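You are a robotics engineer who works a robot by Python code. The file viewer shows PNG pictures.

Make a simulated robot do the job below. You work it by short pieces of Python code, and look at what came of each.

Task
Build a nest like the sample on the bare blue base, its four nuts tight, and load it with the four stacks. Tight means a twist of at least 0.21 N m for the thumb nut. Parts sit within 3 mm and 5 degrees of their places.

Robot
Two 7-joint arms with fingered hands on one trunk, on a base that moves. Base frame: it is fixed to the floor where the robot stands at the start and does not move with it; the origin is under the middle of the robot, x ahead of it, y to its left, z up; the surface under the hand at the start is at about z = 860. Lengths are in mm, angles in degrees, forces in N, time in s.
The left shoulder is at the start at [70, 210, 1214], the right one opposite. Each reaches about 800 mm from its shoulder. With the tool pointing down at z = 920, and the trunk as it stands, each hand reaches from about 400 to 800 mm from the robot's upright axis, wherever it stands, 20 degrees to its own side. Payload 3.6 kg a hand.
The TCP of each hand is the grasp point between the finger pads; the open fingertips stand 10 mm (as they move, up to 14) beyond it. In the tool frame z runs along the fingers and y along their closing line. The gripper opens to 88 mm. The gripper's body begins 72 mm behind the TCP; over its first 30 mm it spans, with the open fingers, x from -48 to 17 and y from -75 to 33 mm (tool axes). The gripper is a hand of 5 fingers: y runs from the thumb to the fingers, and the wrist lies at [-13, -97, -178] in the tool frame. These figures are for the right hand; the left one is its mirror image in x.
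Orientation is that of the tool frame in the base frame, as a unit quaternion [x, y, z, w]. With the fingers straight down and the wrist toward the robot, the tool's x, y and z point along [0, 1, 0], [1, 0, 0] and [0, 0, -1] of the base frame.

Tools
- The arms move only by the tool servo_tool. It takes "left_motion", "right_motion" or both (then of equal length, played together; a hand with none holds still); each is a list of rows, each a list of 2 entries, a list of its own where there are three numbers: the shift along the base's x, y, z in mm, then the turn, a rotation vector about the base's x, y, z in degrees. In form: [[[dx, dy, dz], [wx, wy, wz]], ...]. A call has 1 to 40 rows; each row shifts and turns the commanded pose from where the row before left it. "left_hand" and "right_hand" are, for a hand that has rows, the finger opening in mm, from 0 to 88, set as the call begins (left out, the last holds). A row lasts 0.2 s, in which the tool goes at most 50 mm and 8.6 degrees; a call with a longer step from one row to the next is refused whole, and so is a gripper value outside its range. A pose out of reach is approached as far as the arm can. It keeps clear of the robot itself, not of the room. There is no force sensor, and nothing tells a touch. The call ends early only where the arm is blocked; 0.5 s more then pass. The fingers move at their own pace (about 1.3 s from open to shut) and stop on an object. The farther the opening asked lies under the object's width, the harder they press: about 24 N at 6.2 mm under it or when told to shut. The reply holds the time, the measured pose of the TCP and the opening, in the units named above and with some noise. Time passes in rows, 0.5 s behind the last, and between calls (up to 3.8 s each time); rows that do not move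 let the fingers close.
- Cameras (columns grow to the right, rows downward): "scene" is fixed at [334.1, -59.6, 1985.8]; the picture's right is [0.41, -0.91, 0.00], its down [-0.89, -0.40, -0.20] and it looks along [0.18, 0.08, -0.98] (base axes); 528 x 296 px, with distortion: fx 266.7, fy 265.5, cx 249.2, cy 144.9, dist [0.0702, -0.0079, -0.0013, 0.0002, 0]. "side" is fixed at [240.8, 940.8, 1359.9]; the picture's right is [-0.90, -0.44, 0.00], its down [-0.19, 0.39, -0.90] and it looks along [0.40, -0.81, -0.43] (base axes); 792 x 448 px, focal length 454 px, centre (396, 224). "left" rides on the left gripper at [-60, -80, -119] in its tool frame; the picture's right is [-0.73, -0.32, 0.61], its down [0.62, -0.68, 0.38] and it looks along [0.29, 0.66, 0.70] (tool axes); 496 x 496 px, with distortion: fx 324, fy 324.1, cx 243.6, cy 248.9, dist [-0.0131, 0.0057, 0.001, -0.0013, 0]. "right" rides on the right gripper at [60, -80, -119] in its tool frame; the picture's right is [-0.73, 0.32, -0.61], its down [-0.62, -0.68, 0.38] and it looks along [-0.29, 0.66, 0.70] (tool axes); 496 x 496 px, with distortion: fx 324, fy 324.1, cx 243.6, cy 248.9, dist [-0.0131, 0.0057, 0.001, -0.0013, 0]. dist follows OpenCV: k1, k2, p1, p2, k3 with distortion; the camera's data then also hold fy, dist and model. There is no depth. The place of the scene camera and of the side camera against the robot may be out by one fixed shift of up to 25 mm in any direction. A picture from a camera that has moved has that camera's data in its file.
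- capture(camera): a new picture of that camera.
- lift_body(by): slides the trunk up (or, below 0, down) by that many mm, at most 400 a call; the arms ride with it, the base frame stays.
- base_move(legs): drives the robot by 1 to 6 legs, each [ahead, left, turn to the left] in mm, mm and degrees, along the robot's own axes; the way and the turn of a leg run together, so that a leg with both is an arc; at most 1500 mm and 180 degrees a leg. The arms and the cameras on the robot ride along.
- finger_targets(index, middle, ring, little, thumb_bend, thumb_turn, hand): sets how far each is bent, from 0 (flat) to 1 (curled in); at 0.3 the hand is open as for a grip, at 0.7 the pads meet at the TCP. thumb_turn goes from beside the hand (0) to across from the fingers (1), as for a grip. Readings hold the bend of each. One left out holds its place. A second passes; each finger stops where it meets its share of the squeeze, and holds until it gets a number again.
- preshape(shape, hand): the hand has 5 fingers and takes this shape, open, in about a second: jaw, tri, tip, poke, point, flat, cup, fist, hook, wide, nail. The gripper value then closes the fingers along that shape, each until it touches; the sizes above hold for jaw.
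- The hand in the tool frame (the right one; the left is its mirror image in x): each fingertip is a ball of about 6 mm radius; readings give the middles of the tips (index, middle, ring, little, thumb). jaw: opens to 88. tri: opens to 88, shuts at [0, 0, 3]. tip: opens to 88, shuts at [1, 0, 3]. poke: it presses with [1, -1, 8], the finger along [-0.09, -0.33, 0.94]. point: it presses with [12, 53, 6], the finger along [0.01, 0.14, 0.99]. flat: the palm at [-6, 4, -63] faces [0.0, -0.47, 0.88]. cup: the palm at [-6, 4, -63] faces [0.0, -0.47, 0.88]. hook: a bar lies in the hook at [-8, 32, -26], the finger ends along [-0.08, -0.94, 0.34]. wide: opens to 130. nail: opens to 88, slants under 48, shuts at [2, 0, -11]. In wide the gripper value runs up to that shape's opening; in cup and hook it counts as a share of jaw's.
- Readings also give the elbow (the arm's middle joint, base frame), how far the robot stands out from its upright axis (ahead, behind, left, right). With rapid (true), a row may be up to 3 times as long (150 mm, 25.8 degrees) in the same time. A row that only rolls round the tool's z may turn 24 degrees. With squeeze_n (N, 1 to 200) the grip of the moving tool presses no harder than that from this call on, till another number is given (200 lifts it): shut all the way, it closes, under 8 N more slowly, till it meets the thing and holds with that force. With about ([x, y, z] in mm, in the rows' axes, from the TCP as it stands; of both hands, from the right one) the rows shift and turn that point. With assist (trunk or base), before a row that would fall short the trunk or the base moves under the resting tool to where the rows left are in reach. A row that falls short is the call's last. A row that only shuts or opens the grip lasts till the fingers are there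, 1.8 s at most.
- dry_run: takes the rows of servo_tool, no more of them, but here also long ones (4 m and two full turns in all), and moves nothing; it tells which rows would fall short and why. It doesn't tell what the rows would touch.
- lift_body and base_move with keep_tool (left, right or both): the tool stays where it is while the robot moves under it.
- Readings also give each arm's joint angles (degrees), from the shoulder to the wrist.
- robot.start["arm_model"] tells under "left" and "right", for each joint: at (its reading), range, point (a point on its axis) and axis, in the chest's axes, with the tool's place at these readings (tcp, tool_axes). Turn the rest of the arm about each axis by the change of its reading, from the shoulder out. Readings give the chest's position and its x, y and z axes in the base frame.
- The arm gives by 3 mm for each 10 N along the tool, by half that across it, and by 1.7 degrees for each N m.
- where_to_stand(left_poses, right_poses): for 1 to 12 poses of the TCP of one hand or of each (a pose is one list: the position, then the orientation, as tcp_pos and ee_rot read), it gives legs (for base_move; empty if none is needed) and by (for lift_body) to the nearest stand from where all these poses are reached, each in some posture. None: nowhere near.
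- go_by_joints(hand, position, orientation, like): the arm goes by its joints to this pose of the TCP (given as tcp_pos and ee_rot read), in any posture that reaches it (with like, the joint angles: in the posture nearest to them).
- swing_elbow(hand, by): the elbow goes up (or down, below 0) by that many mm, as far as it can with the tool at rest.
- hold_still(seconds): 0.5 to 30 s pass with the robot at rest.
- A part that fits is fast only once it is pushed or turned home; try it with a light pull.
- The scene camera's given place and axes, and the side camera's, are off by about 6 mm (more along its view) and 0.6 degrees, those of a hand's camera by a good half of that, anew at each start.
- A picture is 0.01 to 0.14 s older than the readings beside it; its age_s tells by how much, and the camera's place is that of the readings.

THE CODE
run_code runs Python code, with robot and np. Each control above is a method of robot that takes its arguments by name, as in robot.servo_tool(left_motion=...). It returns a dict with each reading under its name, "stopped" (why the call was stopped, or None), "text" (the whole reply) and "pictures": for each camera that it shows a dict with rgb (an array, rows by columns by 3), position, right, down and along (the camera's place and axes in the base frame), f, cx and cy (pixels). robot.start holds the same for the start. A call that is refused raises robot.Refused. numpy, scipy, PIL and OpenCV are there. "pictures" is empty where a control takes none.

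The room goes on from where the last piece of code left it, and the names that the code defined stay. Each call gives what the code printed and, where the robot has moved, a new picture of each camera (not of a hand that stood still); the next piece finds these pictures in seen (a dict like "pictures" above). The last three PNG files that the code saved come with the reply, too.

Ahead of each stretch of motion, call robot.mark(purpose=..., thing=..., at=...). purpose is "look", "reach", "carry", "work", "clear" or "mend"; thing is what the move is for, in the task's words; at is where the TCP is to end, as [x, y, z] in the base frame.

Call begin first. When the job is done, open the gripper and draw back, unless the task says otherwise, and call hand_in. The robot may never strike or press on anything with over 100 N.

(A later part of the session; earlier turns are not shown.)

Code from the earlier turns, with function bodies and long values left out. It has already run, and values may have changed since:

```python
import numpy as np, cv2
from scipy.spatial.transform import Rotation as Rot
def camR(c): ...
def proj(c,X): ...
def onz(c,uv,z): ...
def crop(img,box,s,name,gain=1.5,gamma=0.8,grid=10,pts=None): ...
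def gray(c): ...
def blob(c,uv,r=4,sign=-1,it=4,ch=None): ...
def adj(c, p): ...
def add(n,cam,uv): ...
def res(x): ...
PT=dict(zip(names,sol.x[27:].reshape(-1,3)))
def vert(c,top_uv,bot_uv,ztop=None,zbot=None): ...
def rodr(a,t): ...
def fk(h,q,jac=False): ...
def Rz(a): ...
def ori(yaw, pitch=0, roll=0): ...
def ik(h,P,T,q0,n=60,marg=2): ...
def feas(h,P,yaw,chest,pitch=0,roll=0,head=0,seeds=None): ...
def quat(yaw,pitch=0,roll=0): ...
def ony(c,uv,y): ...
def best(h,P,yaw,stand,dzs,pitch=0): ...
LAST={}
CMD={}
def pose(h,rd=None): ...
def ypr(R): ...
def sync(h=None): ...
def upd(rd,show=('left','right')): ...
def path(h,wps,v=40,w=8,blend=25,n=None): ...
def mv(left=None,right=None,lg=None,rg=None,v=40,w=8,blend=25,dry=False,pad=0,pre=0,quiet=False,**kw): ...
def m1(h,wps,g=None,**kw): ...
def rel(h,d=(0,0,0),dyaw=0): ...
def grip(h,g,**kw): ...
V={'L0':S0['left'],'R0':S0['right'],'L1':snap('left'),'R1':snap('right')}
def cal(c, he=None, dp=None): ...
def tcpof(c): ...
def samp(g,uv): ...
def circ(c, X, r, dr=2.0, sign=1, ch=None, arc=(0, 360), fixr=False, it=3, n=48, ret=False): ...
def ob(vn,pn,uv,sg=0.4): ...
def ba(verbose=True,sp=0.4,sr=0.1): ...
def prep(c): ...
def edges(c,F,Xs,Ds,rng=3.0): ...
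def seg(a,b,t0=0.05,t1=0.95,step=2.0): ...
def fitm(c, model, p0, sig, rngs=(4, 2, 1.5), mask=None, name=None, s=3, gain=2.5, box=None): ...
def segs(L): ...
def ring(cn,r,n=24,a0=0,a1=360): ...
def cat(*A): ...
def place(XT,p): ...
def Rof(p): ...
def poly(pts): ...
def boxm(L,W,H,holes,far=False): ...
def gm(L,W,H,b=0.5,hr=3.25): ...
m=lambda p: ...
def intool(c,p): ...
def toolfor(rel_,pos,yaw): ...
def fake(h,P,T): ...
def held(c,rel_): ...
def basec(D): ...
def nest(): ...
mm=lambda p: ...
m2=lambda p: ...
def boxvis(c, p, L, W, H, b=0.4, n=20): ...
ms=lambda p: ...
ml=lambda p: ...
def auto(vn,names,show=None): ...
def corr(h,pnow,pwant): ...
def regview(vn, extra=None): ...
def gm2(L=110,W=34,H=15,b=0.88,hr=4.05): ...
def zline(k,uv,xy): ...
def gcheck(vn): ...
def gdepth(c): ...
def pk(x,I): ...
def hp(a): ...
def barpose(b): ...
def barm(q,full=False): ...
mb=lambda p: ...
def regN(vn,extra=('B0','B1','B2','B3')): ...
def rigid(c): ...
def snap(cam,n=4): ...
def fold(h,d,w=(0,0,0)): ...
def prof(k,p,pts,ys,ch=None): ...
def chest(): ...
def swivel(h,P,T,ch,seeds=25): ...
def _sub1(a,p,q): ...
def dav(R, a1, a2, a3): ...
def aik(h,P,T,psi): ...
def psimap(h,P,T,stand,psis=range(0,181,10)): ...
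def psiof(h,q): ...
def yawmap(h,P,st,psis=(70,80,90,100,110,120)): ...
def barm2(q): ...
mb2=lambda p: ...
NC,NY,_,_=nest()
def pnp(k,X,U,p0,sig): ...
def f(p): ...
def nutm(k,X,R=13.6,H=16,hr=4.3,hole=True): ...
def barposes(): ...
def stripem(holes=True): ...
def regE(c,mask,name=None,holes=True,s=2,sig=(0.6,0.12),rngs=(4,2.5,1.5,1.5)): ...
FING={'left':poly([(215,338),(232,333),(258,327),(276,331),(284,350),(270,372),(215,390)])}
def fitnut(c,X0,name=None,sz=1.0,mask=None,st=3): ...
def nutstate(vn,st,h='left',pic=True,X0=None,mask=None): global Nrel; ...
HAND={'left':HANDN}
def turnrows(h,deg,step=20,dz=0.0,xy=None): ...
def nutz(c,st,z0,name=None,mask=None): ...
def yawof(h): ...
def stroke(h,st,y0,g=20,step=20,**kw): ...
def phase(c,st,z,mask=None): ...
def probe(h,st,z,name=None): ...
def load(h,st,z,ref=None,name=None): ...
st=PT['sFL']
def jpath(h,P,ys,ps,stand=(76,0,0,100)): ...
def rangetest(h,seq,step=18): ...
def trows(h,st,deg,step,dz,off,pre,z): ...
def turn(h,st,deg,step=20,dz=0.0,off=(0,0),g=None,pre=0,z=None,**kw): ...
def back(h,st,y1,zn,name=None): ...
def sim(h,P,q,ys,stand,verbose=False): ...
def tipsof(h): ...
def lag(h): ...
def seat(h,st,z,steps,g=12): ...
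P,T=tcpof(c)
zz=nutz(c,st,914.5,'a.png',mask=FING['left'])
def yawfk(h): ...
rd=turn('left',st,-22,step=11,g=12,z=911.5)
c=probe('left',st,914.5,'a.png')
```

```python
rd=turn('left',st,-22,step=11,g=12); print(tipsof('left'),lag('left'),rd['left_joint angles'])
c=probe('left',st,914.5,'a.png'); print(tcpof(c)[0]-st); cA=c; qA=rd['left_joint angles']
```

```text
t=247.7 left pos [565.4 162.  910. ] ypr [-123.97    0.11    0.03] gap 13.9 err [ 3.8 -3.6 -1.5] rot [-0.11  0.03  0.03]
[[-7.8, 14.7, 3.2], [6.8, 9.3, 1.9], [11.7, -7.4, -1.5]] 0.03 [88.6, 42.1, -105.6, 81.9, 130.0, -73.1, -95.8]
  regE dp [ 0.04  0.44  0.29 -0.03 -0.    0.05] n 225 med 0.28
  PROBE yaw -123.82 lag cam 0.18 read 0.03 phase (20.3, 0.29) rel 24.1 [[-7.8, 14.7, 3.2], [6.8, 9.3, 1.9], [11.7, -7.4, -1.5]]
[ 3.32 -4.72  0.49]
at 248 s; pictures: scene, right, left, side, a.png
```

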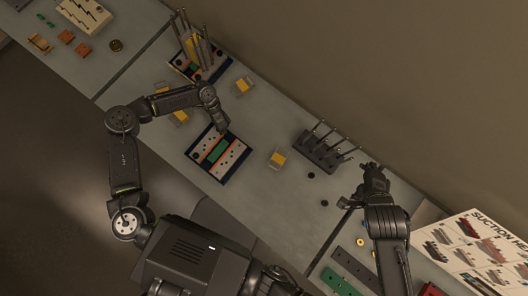

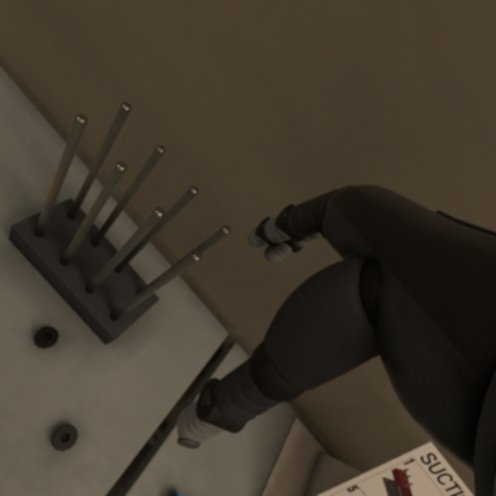

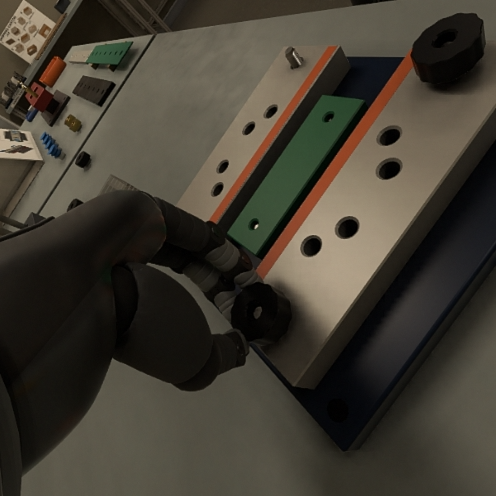

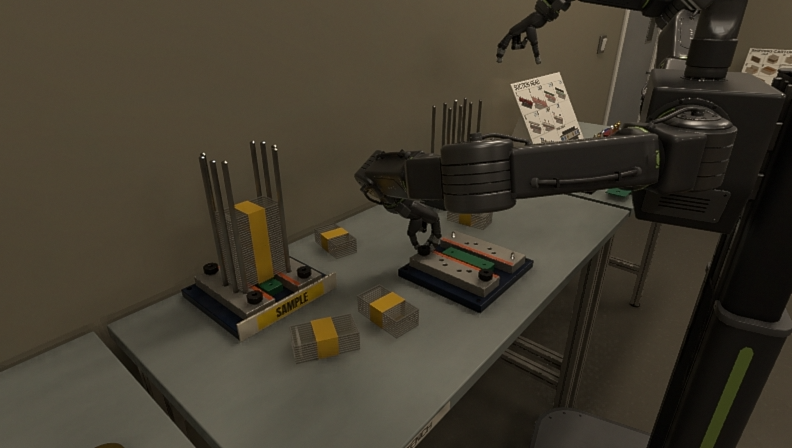

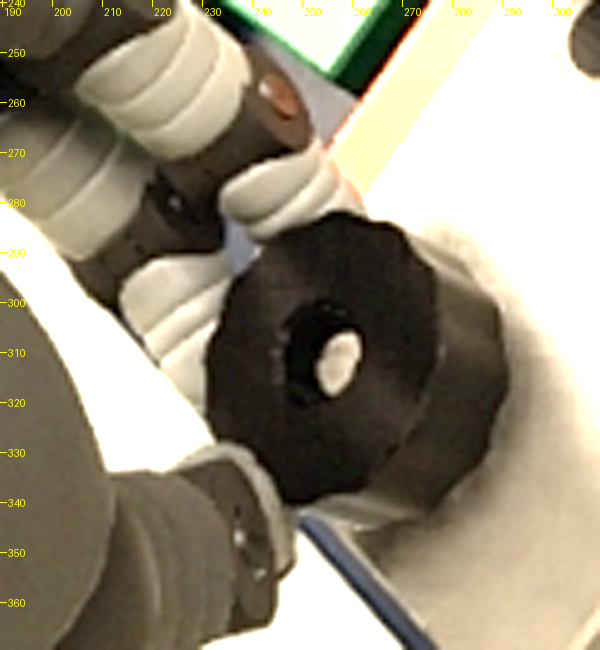

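```python
turn('left',st,50,step=22,g=40,pre=2,z=911.7)
c=probe('left',st,914.5,'a.png'); e=tcpof(c)[0]-CMD['left'][0]; print('hand-cmd',e, c['tcp_read'][0]-CMD['left'][0]); zz=nutz(c,st,914.5,'b.png'); print(phase(c,st,zz))
```

```text
t=250.0 left pos [562.2 166.6 913.3] ypr [-73.9    0.1   -0.13] gap 41.0 err [0.6 1.  1.6] rot [-0.13  0.1   0.1 ]
  regE dp [ 0.57 -0.07  0.15 -0.02  0.09 -0.07] n 186 med 0.31
  PROBE yaw -74.01 lag cam -0.01 read 0.10 phase (22.0, 0.28) rel 6.0 [[-7.0, 25.7, 4.2], [7.3, 26.1, 2.7], [0.7, -27.4, 2.5]]
hand-cmd [0.47 0.04 0.63] [0.61 1.03 1.6 ]
  nut top z 914.60 [-0.02  0.14] (104, 0.36) in tool [-0.47 -0.09 -2.27]
(21.6, 0.29)
at 250 s; pictures: scene, left, side, a.png, b.png
```

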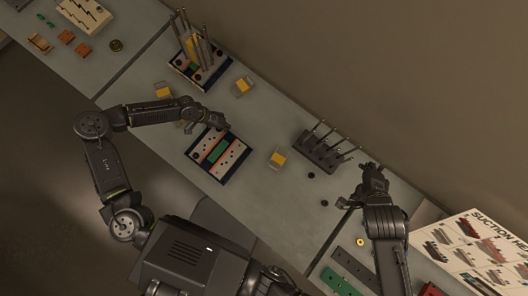

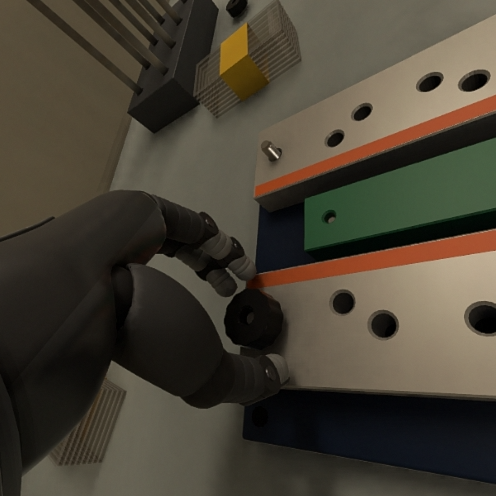

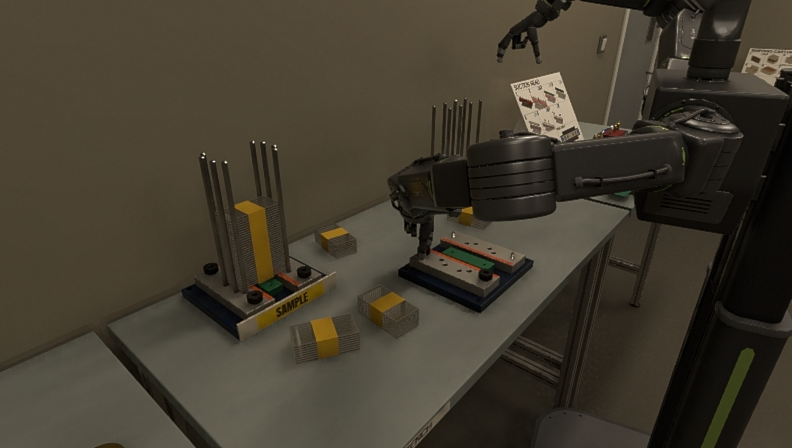

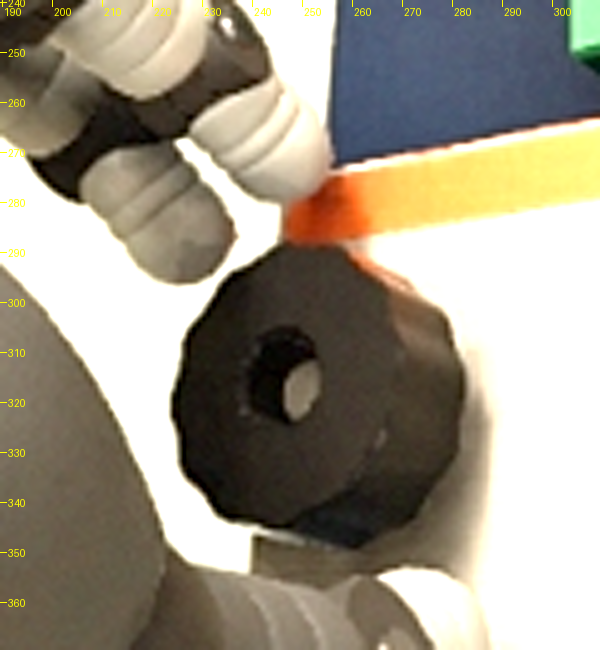

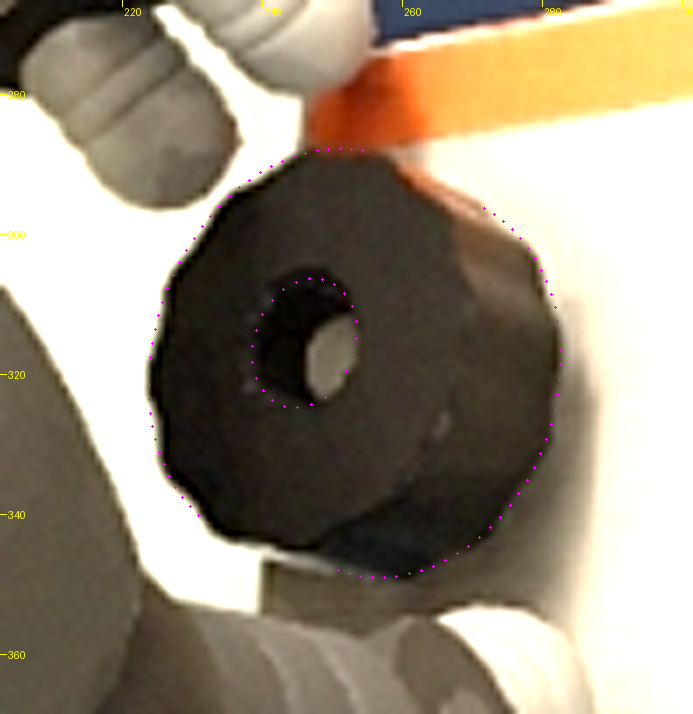

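```python
fold('left',0.8*e)
rd=turn('left',st,-30,step=12,g=12,pre=3,z=911.7); print(tipsof('left'),lag('left'),rd['left_joint angles'])
cA=probe('left',st,914.6,'a.png'); print(tcpof(cA)[0]-st); qA=rd['left_joint angles']
```

```text
t=252.6 left pos [562.1 166.1 912.9] ypr [-103.55    0.56    0.18] gap 18.1 err [0.5 0.5 1.2] rot [-0.58 -0.04  0.45]
[[-6.9, 15.2, 3.0], [8.7, 14.0, 2.7], [-6.6, -16.1, 1.9]] 0.45 [89.0, 48.9, -106.6, 90.5, 127.7, -59.1, -78.3]
  regE dp [-0.1   0.17 -0.32  0.22  0.06 -0.02] n 231 med 0.27
  PROBE yaw -103.75 lag cam 0.25 read 0.45 phase (21.1, 0.25) rel 4.8 [[-6.9, 15.2, 3.0], [8.7, 14.0, 2.7], [-6.6, -16.1, 1.9]]
[ 0.51 -0.59  2.96]
at 253 s; pictures: scene, left, side, a.png
```

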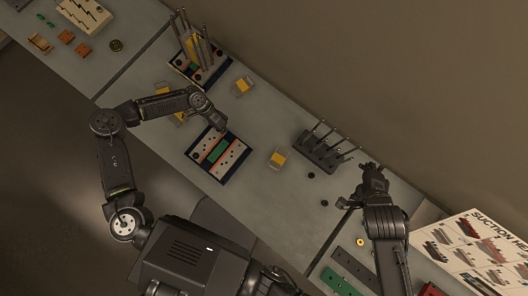

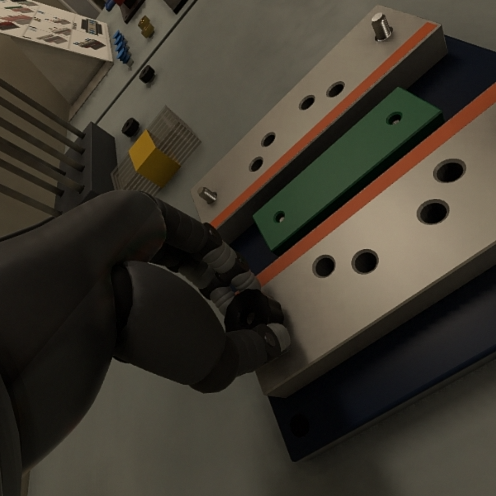

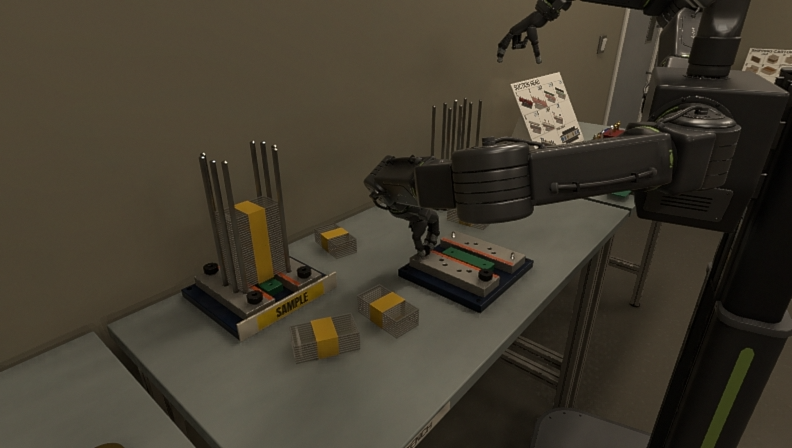

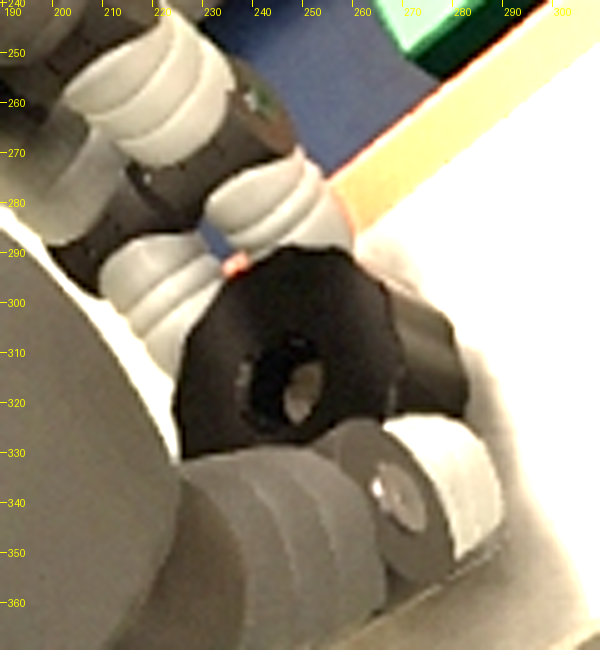

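```python
rd=grip('left',42); print(tipsof('left'),lag('left'),rd['left_joint angles'])
cB=probe('left',st,914.6,'a.png'); print(tcpof(cB)[0]-st); qB=rd['left_joint angles']
def fkyaw(h,q):
    r=fk(h,np.array(q,float)); return r
a=fk('left',np.array(qA,float)); b=fk('left',np.array(qB,float))
print('joint FK dyaw',np.degrees(Rot.from_matrix(a[1]@b[1].T).as_rotvec()),a[0]-b[0])
print('cam', np.degrees(Rot.from_matrix(tcpof(cA)[1]@tcpof(cB)[1].T).as_rotvec()), 'read',np.degrees(Rot.from_matrix(cA['tcp_read'][1]@cB['tcp_read'][1].T).as_rotvec()))
```

```text
t=254.0 left pos [560.8 167.  911.1] ypr [-104.01    0.36   -0.07] gap 42.2 err [-0.8  1.4 -0.6] rot [-0.33  0.16 -0.01]
 tips [[-7.3, 27.5, 3.7], [6.7, 26.8, 2.9], [20.6, -5.7, -48.3], [31.1, -6.3, -54.1], [-1.1, -27.7, 2.0]]
[[-7.3, 27.5, 3.7], [6.7, 26.8, 2.9], [-1.1, -27.7, 2.0]] -0.01 [89.0, 48.7, -106.8, 90.4, 127.7, -59.3, -78.3]
  regE dp [ 0.4   0.63 -1.48 -0.08 -0.16  0.08] n 231 med 0.38
  PROBE yaw -103.72 lag cam 0.28 read -0.01 phase (21.3, 0.35) rel 5.0 [[-7.3, 27.5, 3.7], [6.7, 26.8, 2.9], [-1.1, -27.7, 2.0]]
[-1.26  0.26  1.92]
joint FK dyaw [-0.23 -0.27  0.23] [0.99 0.1  1.26]
cam [-0.01 -0.05 -0.03] read [-0.25 -0.2   0.46]
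at 254 s; pictures: scene, left, side, a.png
```

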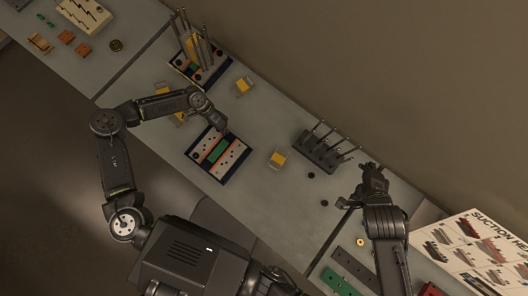

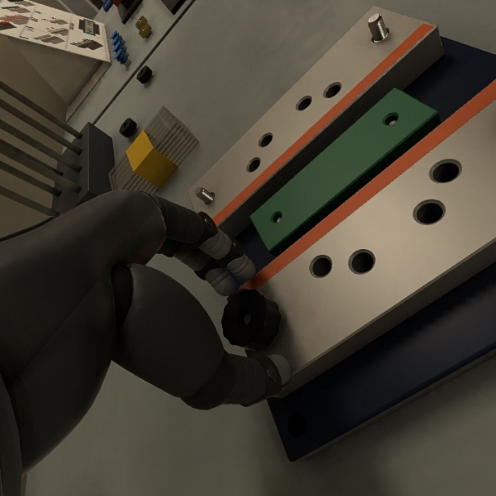

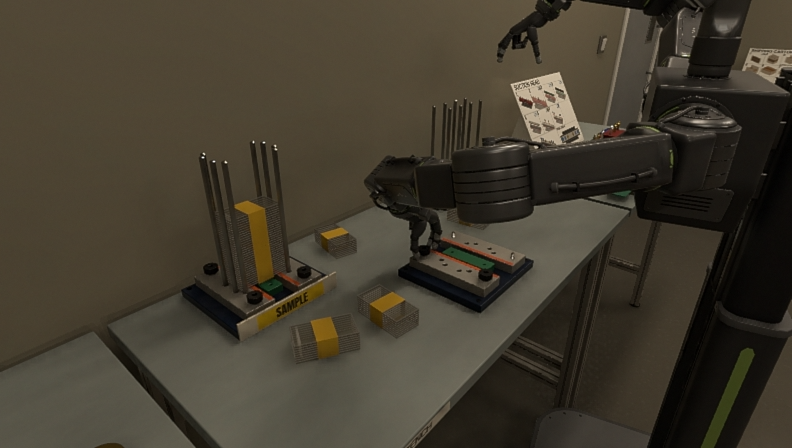

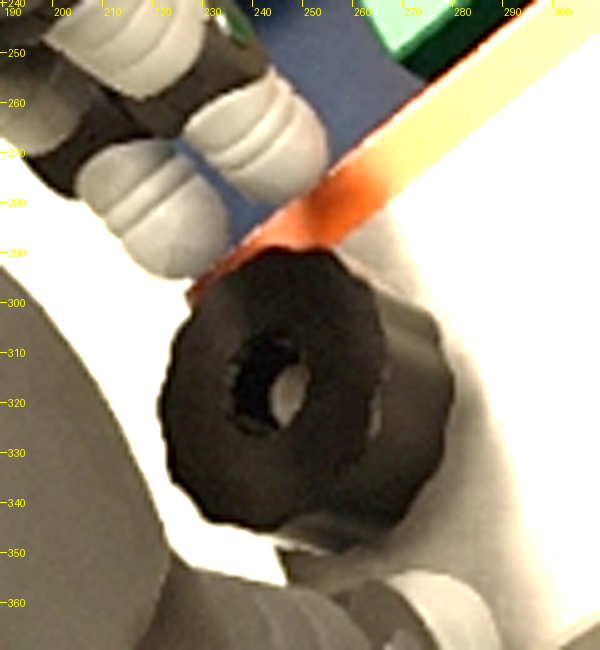

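```python
import cv2
from scipy.optimize import least_squares
def relpose(cA,cB,mask,zpl=None,show=None):
    kA=cal(cA); g=lambda c:np.clip(255*(c['rgb'].mean(2)/c['rgb'].mean()*0.35)**0.6,0,255).astype(np.uint8)
    A,B=g(cA),g(cB); m=(~cv2.dilate(mask.astype(np.uint8),np.ones((15,15),np.uint8)).astype(bool)).astype(np.uint8)*255
    p=cv2.goodFeaturesToTrack(A,300,0.01,6,mask=m,blockSize=5)
    q,s,e=cv2.calcOpticalFlowPyrLK(A,B,p,None,winSize=(13,13),maxLevel=2,criteria=(3,50,0.001))
    p=p[:,0];q=q[:,0]; ok=(s[:,0]==1)&(p.min(1)>8)&(p.max(1)<488); p=p[ok];q=q[ok]
    X=[];use=[]
    cN,_,_,_=nest(); 
    for u in p:
        x=onz(kA,u,897.8); d=Rz(NY).T@(x-cN)
        if abs(d[0])<88 and 18<abs(d[1])<82: X.append(x); use.append(True); continue
        if abs(d[0])<110 and abs(d[1])<110: X.append(onz(kA,u,890)); use.append(False); continue
        x=onz(kA,u,870); X.append(x); use.append(np.linalg.norm(x-kA['position'])>400 and (x-kA['position'])@kA['along']>0)
    X=np.array(X);use=np.array(use)
    P,T=tcpof(cA)
    def f(y):
        R=Rot.from_rotvec(np.radians(y[3:])).as_matrix()
        Xr=(X[use]-P-y[:3])@R+P
        return (proj(kA,Xr)-q[use]).ravel()
    so=least_squares(f,np.zeros(6),loss='cauchy',f_scale=0.15)
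    J=so.jac; sd=np.sqrt(np.diag(np.linalg.inv(J.T@J)))*np.median(np.abs(so.fun))*1.5
    print('B-A',so.x.round(3),'sd',sd.round(3),'n',use.sum(),'med',np.median(np.abs(so.fun)).round(3))
    return so.x
relpose(cA,cB,HAND['left'])
print(cA['position']-cB['position'])
for i in range(4):
    c=snap('left'); print(ypr(tcpof(c)[1]), ypr(c['tcp_read'][1]))
```

```text
B-A [-0.86  0.7  -0.57  0.23  0.16 -0.24] sd [0.01 0.02 0.03 0.   0.01 0.  ] n 174 med 0.066
[ 1.6  0.2 -0.8]
[-103.8     0.27   -0.18] [-104.01    0.36   -0.07]
[-103.8     0.27   -0.18] [-104.01    0.36   -0.07]
[-103.8     0.27   -0.18] [-104.01    0.36   -0.07]
[-103.8     0.27   -0.18] [-104.01    0.36   -0.07]
at 254 s; pictures: none, as the robot has not moved
```

```python
for yc,q in [(-80,[93.5, 54.6, -112.5, 101.4, 117.2, -41.2, -50.3]),(-102,[90.3, 49.5, -107.6, 91.6, 127.4, -57.4, -76.0]),(-124,[88.6, 42.1, -105.6, 81.9, 130.0, -73.1, -95.8]),(-104,qA),(-104,qB)]:
    a=fk('left',np.array(q,float)); print(yc, ypr(a[1]), round(ypr(a[1])[0]-yc,2), a[0].round(1))
c=snap('left',8); regE(c,HAND['left']); print(nutz(c,st,914.5,'a.png'))
for k in ['L36','L40','L41','L42','L43']:
    print(k, tcpof(V[k])[0].round(1), ypr(tcpof(V[k])[1]), V[k]['tips'][[0,1,4]].tolist())
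cs=snap('side',8); ks=cal(cs); 
u1=proj(ks,np.r_[st[:2],905]); u2=proj(ks,np.r_[PT['sNL'][:2],905]); print(u1,u2)
crop(cs,(400,230,510,295),9,'b.png',gain=3)
```

```text
-80 [-79.59   0.38   0.85] 0.41 [ 484.5  167.4 -274.2]
-102 [-101.36    0.14    0.67] 0.64 [ 484.3  167.9 -271.4]
-124 [-123.89   -0.07    0.47] 0.11 [ 484.2  165.3 -272.9]
-104 [-103.65    0.46    0.37] 0.35 [ 482.4  167.2 -275.5]
-104 [-103.87    0.3     0.05] 0.13 [ 481.4  167.1 -276.8]
  regE dp [ 0.36  0.65 -1.52 -0.1  -0.16  0.1 ] n 231 med 0.39
  nut top z 913.65 [-0.26  0.74] (102, 0.38) in tool [ 1.33 -0.03 -2.48]
913.649999999933
L36 [417.6 202.2 915.5] [11.62 -0.05 -0.16] [[-8.3, 27.1, 3.2], [6.3, 26.2, 2.9], [0.1, -28.1, 2.0]]
L40 [738.2 -95.2 925.3] [-32.89  -0.33   0.09] [[-8.0, 27.7, 3.1], [6.8, 27.8, 3.2], [-0.1, -28.7, 1.7]]
L41 [736.1 -95.4 873.3] [-32.89  -0.35   0.05] [[-8.9, 17.1, 2.8], [7.7, 16.9, 2.2], [0.1, -15.8, 1.4]]
L42 [563.  164.7 932.3] [24.99  0.15  0.23] [[-6.5, 16.0, 3.0], [8.3, 16.3, 2.9], [0.1, -16.9, 1.8]]
L43 [560.3 165.4 916.1] [24.96  0.14  0.24] [[-6.6, 16.6, 3.1], [7.3, 17.1, 2.0], [-0.1, -17.6, 1.5]]
[423.62 251.22] [485.19 275.83]
at 254 s; pictures: a.png, b.png
```

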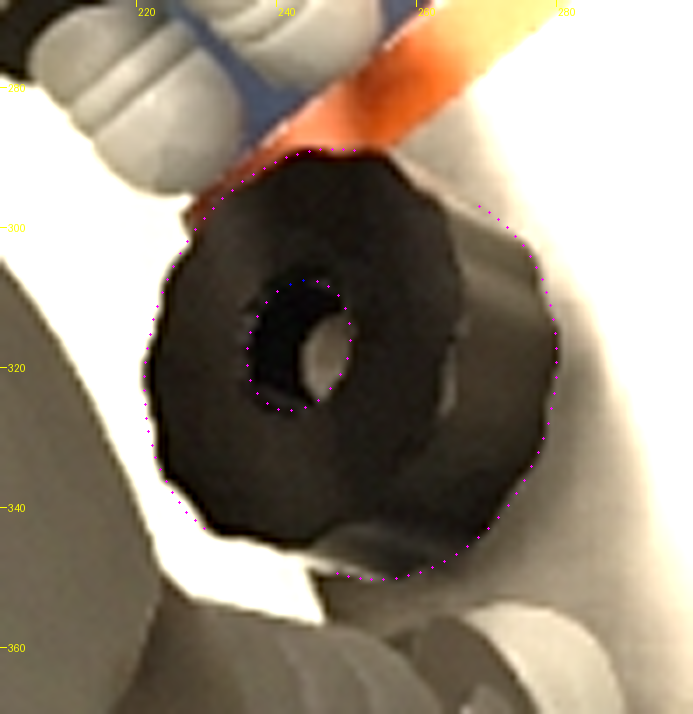

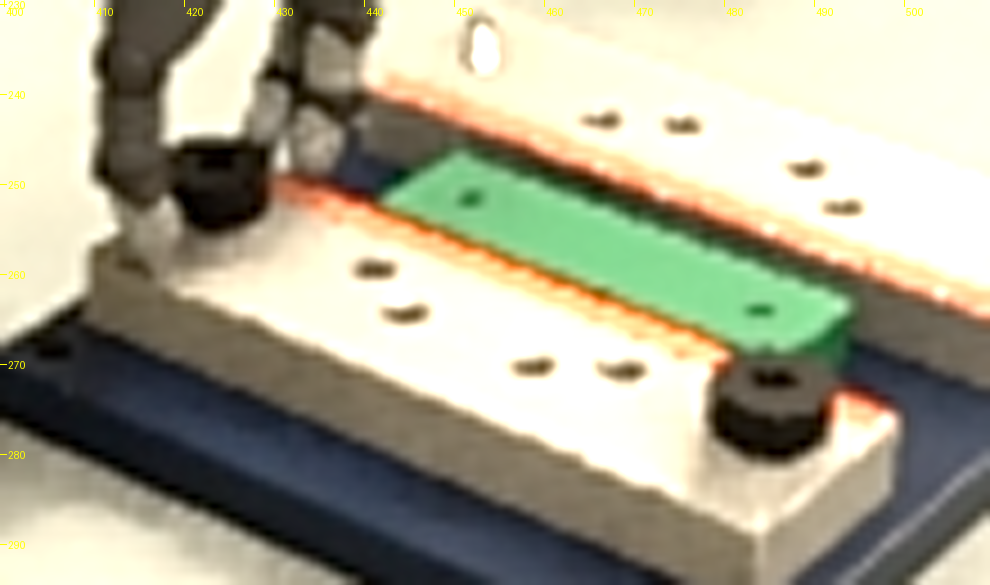

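```python
print(CMD['left'][0]-st, yawof('left'))
c=snap('left',8); c2=dict(c); r_=fitnut(c2,tcpof(c2)[0]+[0,0,2.5],None,sz=2.0,mask=None); print(r_[0],r_[2],intool(c2,np.r_[r_[0][:3],0,0,0])[0])
for cc in (cA,):
    r_=fitnut(cc,tcpof(cc)[0]+[0,0,2.5],None,sz=2.0,mask=FING['left']); print(r_[0],r_[2],intool(cc,np.r_[r_[0][:3],0,0,0])[0])
```

```text
[0.   0.   2.41] -104.0
[560.83 165.03 915.39  -0.    -1.42   0.86] (102, 0.36) [ 0.91 -0.04 -2.7 ]
[561.77 164.59 913.39   0.    -1.14  -2.2 ] (93, 0.31) [-0.22  0.46 -1.14]
at 254 s; pictures: none, as the robot has not moved
```

```python
def flag(h):
    a=fk(h,np.array(LAST['rd'][h+'_joint angles'],float)); return round(float(np.degrees(Rot.from_matrix(a[1]@CMD[h][1].T).as_rotvec())[2]),2)
T=CMD['left'][1]; fold('left',-T@np.array([1.1,0,0])); o=np.array([-1.5,0.5,0]); Pn=st-T@o; Pn[2]=911.2
m1('left',[(Pn,T)],g=12,pad=3); print(tipsof('left'),flag('left'))
for d in (-13,-12):
    rd=turn('left',st,d,step=12,off=o[:2]); print(tipsof('left'),'FK lag',flag('left'),rd['left_joint angles'])
    cA=probe('left',st,914.4,'a.png'); print(tcpof(cA)[0]-st)
```

```text
t=255.4 left pos [566.3 166.4 911.5] ypr [-104.01    0.36   -0.07] gap 19.4 err [3.1 0.7 0.3] rot [-0.33  0.16 -0.01]
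["left joints allow a turn about the tool's z of: [60.0, -40.0]"]
[[-7.8, 15.9, 3.1], [8.5, 14.4, 2.7], [-0.1, -16.8, 1.4]] 0.17
t=256.6 left pos [566.6 166.  911.1] ypr [-116.35    0.28    0.3 ] gap 17.9 err [ 3.5  0.7 -0.1] rot [-0.39 -0.14  0.65]
[[-6.6, 17.1, 3.8], [9.1, 12.3, 2.5], [-4.1, -17.1, 1.9]] FK lag 0.55 [87.3, 44.5, -104.2, 84.1, 128.8, -68.8, -89.7]
  regE dp [-0.55 -0.62 -0.68  0.04 -0.06  0.14] n 228 med 0.26
  PROBE yaw -116.31 lag cam 0.69 read 0.65 phase (19.7, 0.31) rel 16.0 [[-6.6, 17.1, 3.8], [9.1, 12.3, 2.5], [-4.1, -17.1, 1.9]]
[ 2.24 -0.87  1.56]
t=257.6 left pos [565.7 164.2 910.7] ypr [-128.43    0.4     0.26] gap 16.3 err [ 2.6 -0.8 -0.5] rot [-0.47  0.05  0.57]
[[-6.6, 17.1, 3.8], [8.0, 10.9, 3.7], [-0.1, -15.9, 2.4]] FK lag 0.77 [88.1, 40.1, -106.0, 79.0, 130.6, -75.8, -100.4]
  regE dp [-0.83 -0.16 -0.4   0.07 -0.01  0.1 ] n 222 med 0.33
  PROBE yaw -128.19 lag cam 0.81 read 0.57 phase (22.5, 0.31) rel 0.7 [[-6.6, 17.1, 3.8], [8.0, 10.9, 3.7], [-0.1, -15.9, 2.4]]
[ 4.16 -2.59  1.75]
at 258 s; pictures: scene, left, side, a.png
```

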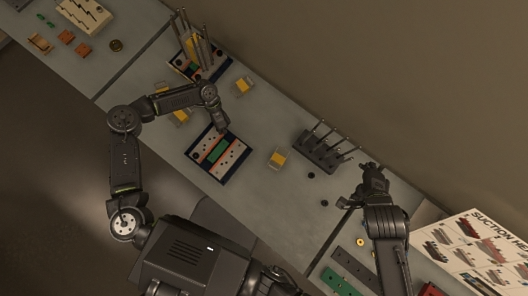

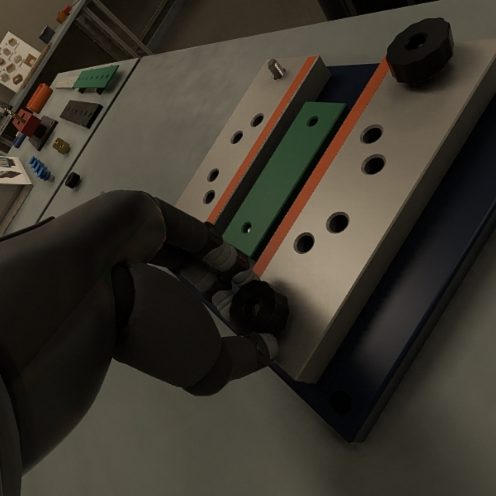

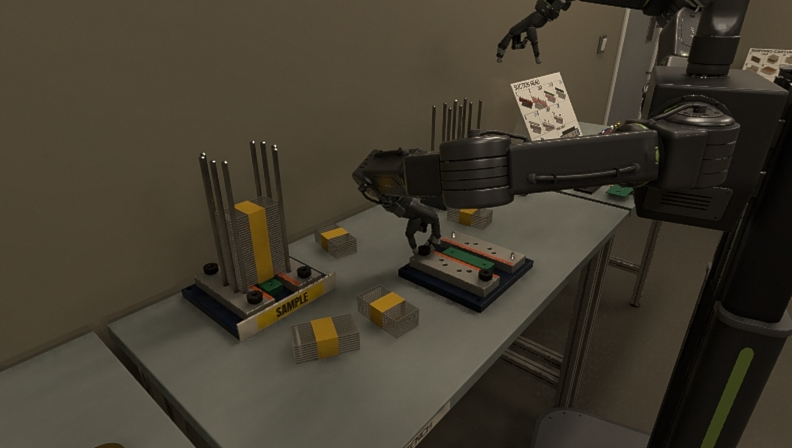

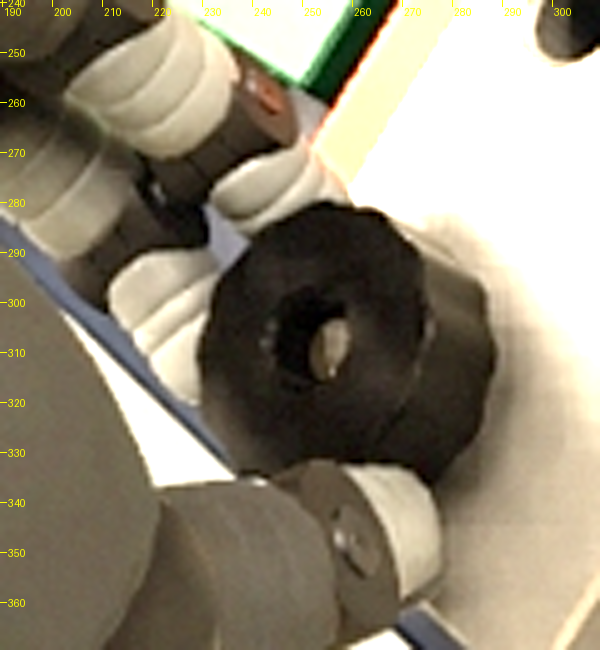

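```python
robot.mark(purpose='clear',thing='far-left thumb nut',at=[float(st[0]),float(st[1]),911.0])
rd=grip('left',44); print(tipsof('left'),'FK lag',flag('left'))
cB=probe('left',st,914.4,'a.png'); print(tcpof(cB)[0]-st)
y=relpose(cA,cB,HAND['left']); F=-np.r_[y[:2],0]/0.15; r=(tcpof(cA)[0]-st)/1000; print('tau',-y[5]/1.7, -y[5]/1.7+r[0]*F[1]-r[1]*F[0])
```

```text
t=259.2 left pos [564.8 166.3 910.1] ypr [-128.64    0.43    0.15] gap 43.8 err [ 1.7  1.3 -1.1] rot [-0.43  0.15  0.36]
 tips [[-7.3, 28.3, 2.7], [7.4, 28.3, 2.8], [21.4, -6.1, -48.5], [30.7, -6.9, -53.4], [0.5, -29.5, 1.8]]
[[-7.3, 28.3, 2.7], [7.4, 28.3, 2.8], [0.5, -29.5, 1.8]] FK lag 0.35
  regE dp [-0.42  0.01  0.2  -0.02 -0.02  0.01] n 220 med 0.36
  PROBE yaw -128.63 lag cam 0.37 read 0.36 phase (22.5, 0.38) rel 1.1 [[-7.3, 28.3, 2.7], [7.4, 28.3, 2.8], [0.5, -29.5, 1.8]]
[ 1.98 -1.08  1.85]
B-A [-2.1   1.57  0.4   0.06  0.02 -0.43] sd [0.04 0.04 0.06 0.01 0.02 0.  ] n 186 med 0.1
tau 0.25118028397011416 0.24373236523982028
at 259 s; pictures: scene, left, side, a.png
```

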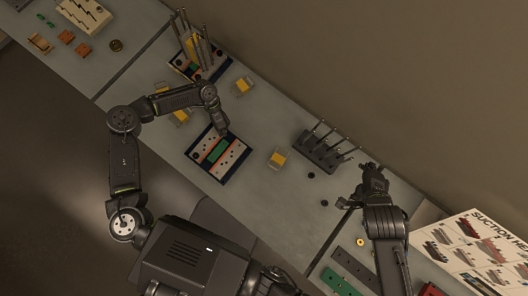

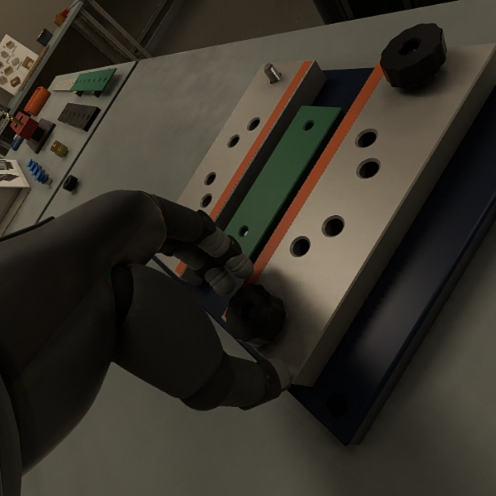

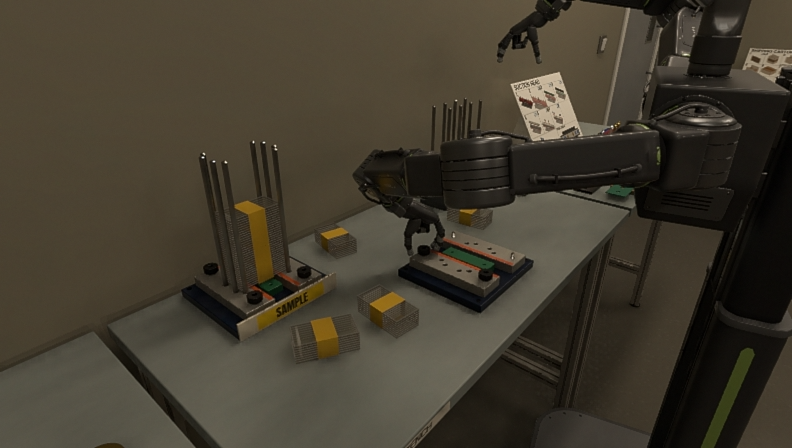

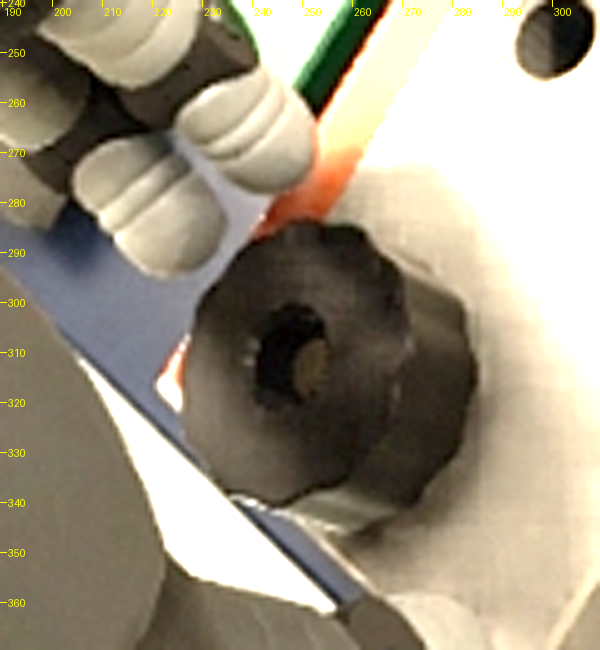

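```python
rd=LAST['rd']; ch=np.array(rd['chest position']); print(ch, rd['right_joint angles'])
stand=(76,0,0,ch[2]-1214)
for nm,P in (('n3',[462,-359,935]),('n3low',[462,-359,873]),('n2',[546,-268,873]),('sNR',[391,96,913]),('sFR',[534,59,913])):
    print(nm,' yaw -90..230'); yawmap('right',P,stand,psis=(70,90,100,110,120,130))
r=fk('right',np.array(rd['right_joint angles'],float)); print(len(r),[np.shape(x) for x in r])
for y in (40,60,80):
    for ps in (90,105,120):
        print(ps,end=''); jpath('right',[462,-359,935],[y],ps,stand)
```

```text
[  78.1   -0.1 1191.1] [6.4, 123.0, 19.3, 114.3, 111.2, -65.5, 33.9]
n3  yaw -90..230
     psi 70 66666666+++++++++6666666666666666
     psi 90 666666+++FFFFF+++++66666666666666
     psi 100 666666FFFFFFFFFFF++++666666666666
     psi 110 66666FFFFFFFFFFFFFFF++66666666666
     psi 120 6666FFFFFFFFFFFFFFFFFFF6666666666
     psi 130 6FFFFFFFFFFFFFFFFFFFFFFF666666666
n3low  yaw -90..230
     psi 70 6666666++++++++++6666666666666666
     psi 90 666666++++++++++++++6666666666666
     psi 100 66666++++++++++++++++666666666666
     psi 110 66666+FFFFFFFFFF++++++66666666666
     psi 120 6661FFFFFFFFFFFFFFF3++++666666666
     psi 130 FFFFFFFFFFFFFFFFFFFFFF13336666666
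n2  yaw -90..230
     psi 70 66666666+++++++++++66666666666666
     psi 90 6666666++++++++++++++666666666666
     psi 100 666666++++++++++++++++66666666666
     psi 110 66666++++++++++++++++++6666666666
     psi 120 6666+++++++3++++++++++++666666666
     psi 130 6+++3311FFFFFFFF133+++++666666666
sNR  yaw -90..230
     psi 70 666666666666666+++++++++666666666
     psi 90 6666666666666++++++++++++++666666
     psi 100 6666666666666+++++++++++++++66666
     psi 110 666666666666+++++++++++++++++6666
     psi 120 6666666666+++++++++++++---+++6666
     psi 130 66666666+++++++++++++-------++666
sFR  yaw -90..230
     psi 70 666666666666++++++++++66666666666
     psi 90 66666666666+++++++++++++666666666
     psi 100 6666666666+++++++++++++++66666666
     psi 110 666666666+++++++++++--+++66666666
     psi 120 6666666+++++++++++++----+66666666
     psi 130 666666+++++++++++++------+6666666
2 [(3,), (3, 3)]
90    40 [-56.  78.  45. 121.  92. -49. -24.] [ 118. -514. 1149.]
105    40 [-129.   81.  109.  121.  101.  -36.  -26.] [ 134. -517. 1211.]
120    40 [-175.   73.  146.  121.  115.  -23.  -34.] [ 160. -508. 1269.]
90    60 [-39.  81.  30. 113. 108. -58. -51.] [ 142. -515. 1150.]
105    60 [-151.   84.  133.  113.  120.  -46.  -57.] [ 157. -517. 1209.]
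120    60 [172.  74. 160. 113. 137. -36. -70.] [ 181. -507. 1264.]
90    80 [  1.  83. -10. 106. 116. -69. -72.] [ 173. -514. 1150.]
105    80 [ 147.   85. -165.  106.  128.  -58.  -79.] [ 186. -515. 1206.]
120    80 [154.  73. 179. 106. 143. -50. -90.] [ 208. -504. 1258.]
at 259 s; pictures: none, as the robot has not moved
```

```python
print([j['range'] for j in robot.start['arm_model']['right']['joints']] if 'joints' in robot.start['arm_model']['right'] else robot.start['arm_model']['right'])
for stn in [(76,0,0,50),(76,0,0,100),(20,0,0,-20),(20,0,0,40),(0,0,0,0)]:
    print('STAND',stn)
    for nm,P in (('n3',[462,-359,925]),('n2',[546,-268,925]),('sNR',[391,96,913]),('sFR',[534,59,913])):
        print(' ',nm); yawmap('right',P,stn,psis=(90,105,120))
    for ps in (90,105,120):
        print(ps,end=''); jpath('right',[462,-359,925],[80],ps,stn)
```

```text
{'at': [6.44, 121.87, 18.05, 116.13, 109.12, -64.44, 35.22], 'range': [[-66.0, 170.0], [-23.0, 147.0], [-147.0, 147.0], [2.0, 144.0], [-164.0, 164.0], [-81.0, 81.0], [-172.0, 172.0]], 'point': [[67.5, -141.9, 0.3], [67.5, -209.9, 0.4], [62.0, -288.0, 48.6], [75.6, -465.6, 172.1], [164.7, -437.1, 200.0], [332.6, -334.0, 220.0], [365.8, -333.9, 176.1]], 'axis': [[0.0, -1.0, 0.0003], [-0.9934, 0.0, -0.1143], [-0.0603, -0.8491, 0.5248], [-0.4001, 0.5022, 0.7666], [0.8476, 0.521, 0.1011], [0.4605, -0.8166, 0.348], [0.6037, 0.0007, -0.7972]], 'slides': [False, False, False, False, False, False, False], 'tcp': [429.9, -321.2, 42.4], 'tool_axes': [[-0.0008, 1.0, 0.0002], [1.0, 0.0008, 0.0024], [0.0024, 0.0002, -1.0]]}
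STAND (76, 0, 0, 50)
  n3
     psi 90 666666++++++++++++++6666666666666
     psi 105 66666+++++++++++++++++66666666666
     psi 120 666311FFFFFFFFFFFF++++++666666666
  n2
     psi 90 6666666++++++++++++++666666666666
     psi 105 666666+++++++++++++++++6666666666
     psi 120 6666++++++++++++++++++++666666666
  sNR
     psi 90 6666666666666++++++++++++++666666
     psi 105 666666666666+++++++++++++++++6666
     psi 120 6666666666++++++++++++++++++++666
  sFR
     psi 90 6666666666++++++++++++++666666666
     psi 105 666666666++++++++++++++++66666666
     psi 120 666666++++++++++++++----++6666666
90    80 [  6.  75. -23. 100. 110. -64. -78.] [ 179. -504. 1180.]
105    80 [ 54.  83. -80. 100. 122. -54. -84.] [ 200. -511. 1230.]
120    80 [ 116.   77. -151.  100.  138.  -45.  -94.] [ 227. -506. 1277.]
STAND (76, 0, 0, 100)
  n3
     psi 90 66666++++++++++++++++666666666666
     psi 105 6666+++++++++++++++++++6666666666
     psi 120 666++++++++++++++++++++++66666666
  n2
     psi 90 666666++++++++++++++++66666666666
     psi 105 66666++++++++++++++++++6666666666
     psi 120 666+++++++++++++++---+++666666666
  sNR
     psi 90 666666666666++++++++++++++++66666
     psi 105 66666666666++++++++++++++++++6666
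     psi 120 666222266++++++++++++++++++++++66
  sFR
     psi 90 666666666++++++++++++++++66      
     psi 105 66666666+++++++++++++++++66      
     psi 120 66666+++++++++++++++----+66      
90    80 [  8.  71. -30.  94. 107. -61. -82.] [ 186. -494. 1204.]
105    80 [ 38.  78. -69.  94. 120. -51. -88.] [ 209. -504. 1249.]
120    80 [  86.   76. -127.   94.  137.  -43.  -97.] [ 238. -502. 1291.]
STAND (20, 0, 0, -20)
  n3
     psi 90 666666+++++++++++++66666666666666
     psi 105 66666++FFFFFFF+++++++666666666666
     psi 120 666FFFFFFFFFFFFFFFF+++66666666666
  n2
     psi 90 6666666+++++++++++++6666666666666
     psi 105 66666++++++++++++++++666666666666
     psi 120 666+++++++++++++++--++66666666666
  sNR
     psi 90 666666666666++++++++++++++6666666
     psi 105 66666666666++++++++++++++++666666
     psi 120 666666666+++++++++++++---+++66666
  sFR
     psi 90 6666666666+++++++++++++66        
     psi 105 66666666+++++++++++++++66        
     psi 120 666666+++++++++++++----+6        
90    80 [ 52.  77. -61.  93. 117. -69. -74.] [ 172. -502. 1147.]
105    80 [  99.   77. -118.   93.  130.  -60.  -81.] [ 184. -502. 1196.]
120    80 [ 124.   69. -153.   93.  146.  -52.  -91.] [ 203. -491. 1243.]
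STAND (20, 0, 0, 40)
  n3
     psi 90 66666+++++++++++++++6666666666666
     psi 105 6666+++++++++++++++++666666666666
     psi 120 66+++31FFFFFFFF3+++++++6666666666
  n2
     psi 90 666666++++++++++++++6666666666666
     psi 105 66666++++++++++++++++666666666666
     psi 120 666++++++++++++++---++66666666666
  sNR
     psi 90 666666666666++++++++++++++6666666
     psi 105 6666666666+++++++++++++++++666666
     psi 120 66666666++++++++++++++---+++66666
  sFR
     psi 90 666666666++++++++++++++6         
     psi 105 6666666++++++++++++++++6         
     psi 120 66666++++++++++++++----6         
90    80 [ 40.  72. -55.  88. 114. -66. -79.] [ 177. -494. 1175.]
105    80 [ 75.  74. -99.  88. 127. -56. -85.] [ 193. -497. 1221.]
120    80 [ 104.   69. -138.   88.  144.  -49.  -95.] [ 216. -490. 1264.]
STAND (0, 0, 0, 0)
  n3
     psi 90 666666+++++++++++++66666666666666
     psi 105 6666+++++++++++++++++666666666666
     psi 120 666+FFFFFFFFFFFFF+++++66666666666
  n2
     psi 90 666666++++++++++++++6666666666666
     psi 105 66666++++++++++++++++666666666666
     psi 120 666++++++++++++++---+666666666666
  sNR
     psi 90 666666666666+++++++++++++66666666
     psi 105 6666666666+++++++++++++++++666666
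     psi 120 66666666+++++++++++++----++666666
  sFR
     psi 90 666666666+++++++++++++6          
     psi 105 66666666+++++++++++++++          
     psi 120 666666++++++++++++----+          
90    80 [ 55.  72. -66.  87. 117. -68. -77.] [ 172. -494. 1156.]
105    80 [  89.   73. -109.   87.  130.  -60.  -83.] [ 185. -494. 1203.]
120    80 [ 112.   67. -142.   87.  146.  -53.  -93.] [ 204. -484. 1246.]
at 259 s; pictures: none, as the robot has not moved
```

```python
stn=(76,0,0,77); q0=np.array(LAST['rd']['right_joint angles'],float); O=np.array([76,0,1214+77.])
rods=[PT[k] for k in PT if k[0]=='t']
def clearance(P,T,h='right',skip=()):
    sx=1 if h=='right' else -1
    pts=[(np.array([x*sx,y,z]),r) for x,y,z,r in [(0,0,0,35),(-14,25,-50,38),(-14,-20,-60,38),(-15,-20,-100,55),(-13,-60,-140,50),(-13,-97,-178,55),(60,-80,-119,30)]]
    best=1e9
    for p,r in pts:
        w=P+T@p
        for t in rods:
            d=np.hypot(np.hypot(*(w[:2]-t[:2])),max(0,w[2]-t[2]))-r-5; best=min(best,d)
    return best
for yw in (60,80,100):
    Pt=np.array([462,-359,935.]); o=[x for x in aik('right',Pt-O,ori(yw),90) if x[1][5]<0 and x[1][1]<95]; q1=o[0][1]; print(yw,q1.round())
    for s in np.linspace(0,1,9):
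        P,T=fk('right',q0+(q1-q0)*s); P=P+O; print('   ',P.round(),ypr(T).round(),round(clearance(P,T)))
```

```text
60 [-14.  74.  -6. 105. 101. -51. -58.]
    [ 505. -321. 1347.] [0. 0. 0.] 194
    [ 515. -342. 1306.] [ 8. -2. -0.] 154
    [ 521. -360. 1260.] [16. -4. -0.] 115
    [ 523. -374. 1209.] [23. -4.  0.] 82
    [ 521. -383. 1156.] [31. -5.  1.] 62
    [ 514. -387. 1100.] [38. -4.  1.] 41
    [ 502. -384. 1044.] [46. -3.  1.] 46
    [ 484. -375.  989.] [53. -2.  1.] 57
    [ 462. -359.  935.] [60. -0. -0.] 75
80 [  7.  74. -25.  98. 109. -63. -79.]
    [ 505. -321. 1347.] [0. 0. 0.] 194
    [ 509. -354. 1309.] [ 8. -3. -1.] 161
    [ 510. -381. 1264.] [17. -5. -1.] 131
    [ 509. -401. 1214.] [26. -7. -1.] 107
    [ 506. -412. 1159.] [36. -8.  0.] 84
    [ 499. -413. 1103.] [46. -8.  1.] 65
    [ 490. -405. 1045.] [57. -6.  2.] 65
    [ 477. -387.  989.] [68. -4.  1.] 68
    [ 462. -359.  935.] [80. -0.  0.] 80
100 [ 27.  72. -45.  91. 111. -75. -96.]
    [ 505. -321. 1347.] [0. 0. 0.] 194
    [ 504. -367. 1310.] [ 8. -4. -2.] 168
    [ 500. -403. 1264.] [17. -7. -2.] 146
    [ 495. -427. 1212.] [ 28. -10.  -1.] 131
    [ 489. -438. 1155.] [ 40. -11.   0.] 104
    [ 484. -435. 1097.] [ 54. -11.   2.] 87
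    [ 478. -420. 1039.] [68. -8.  3.] 81
    [ 471. -394.  985.] [84. -5.  3.] 79
    [ 462. -359.  935.] [100.  -0.   0.] 74
at 259 s; pictures: none, as the robot has not moved
```

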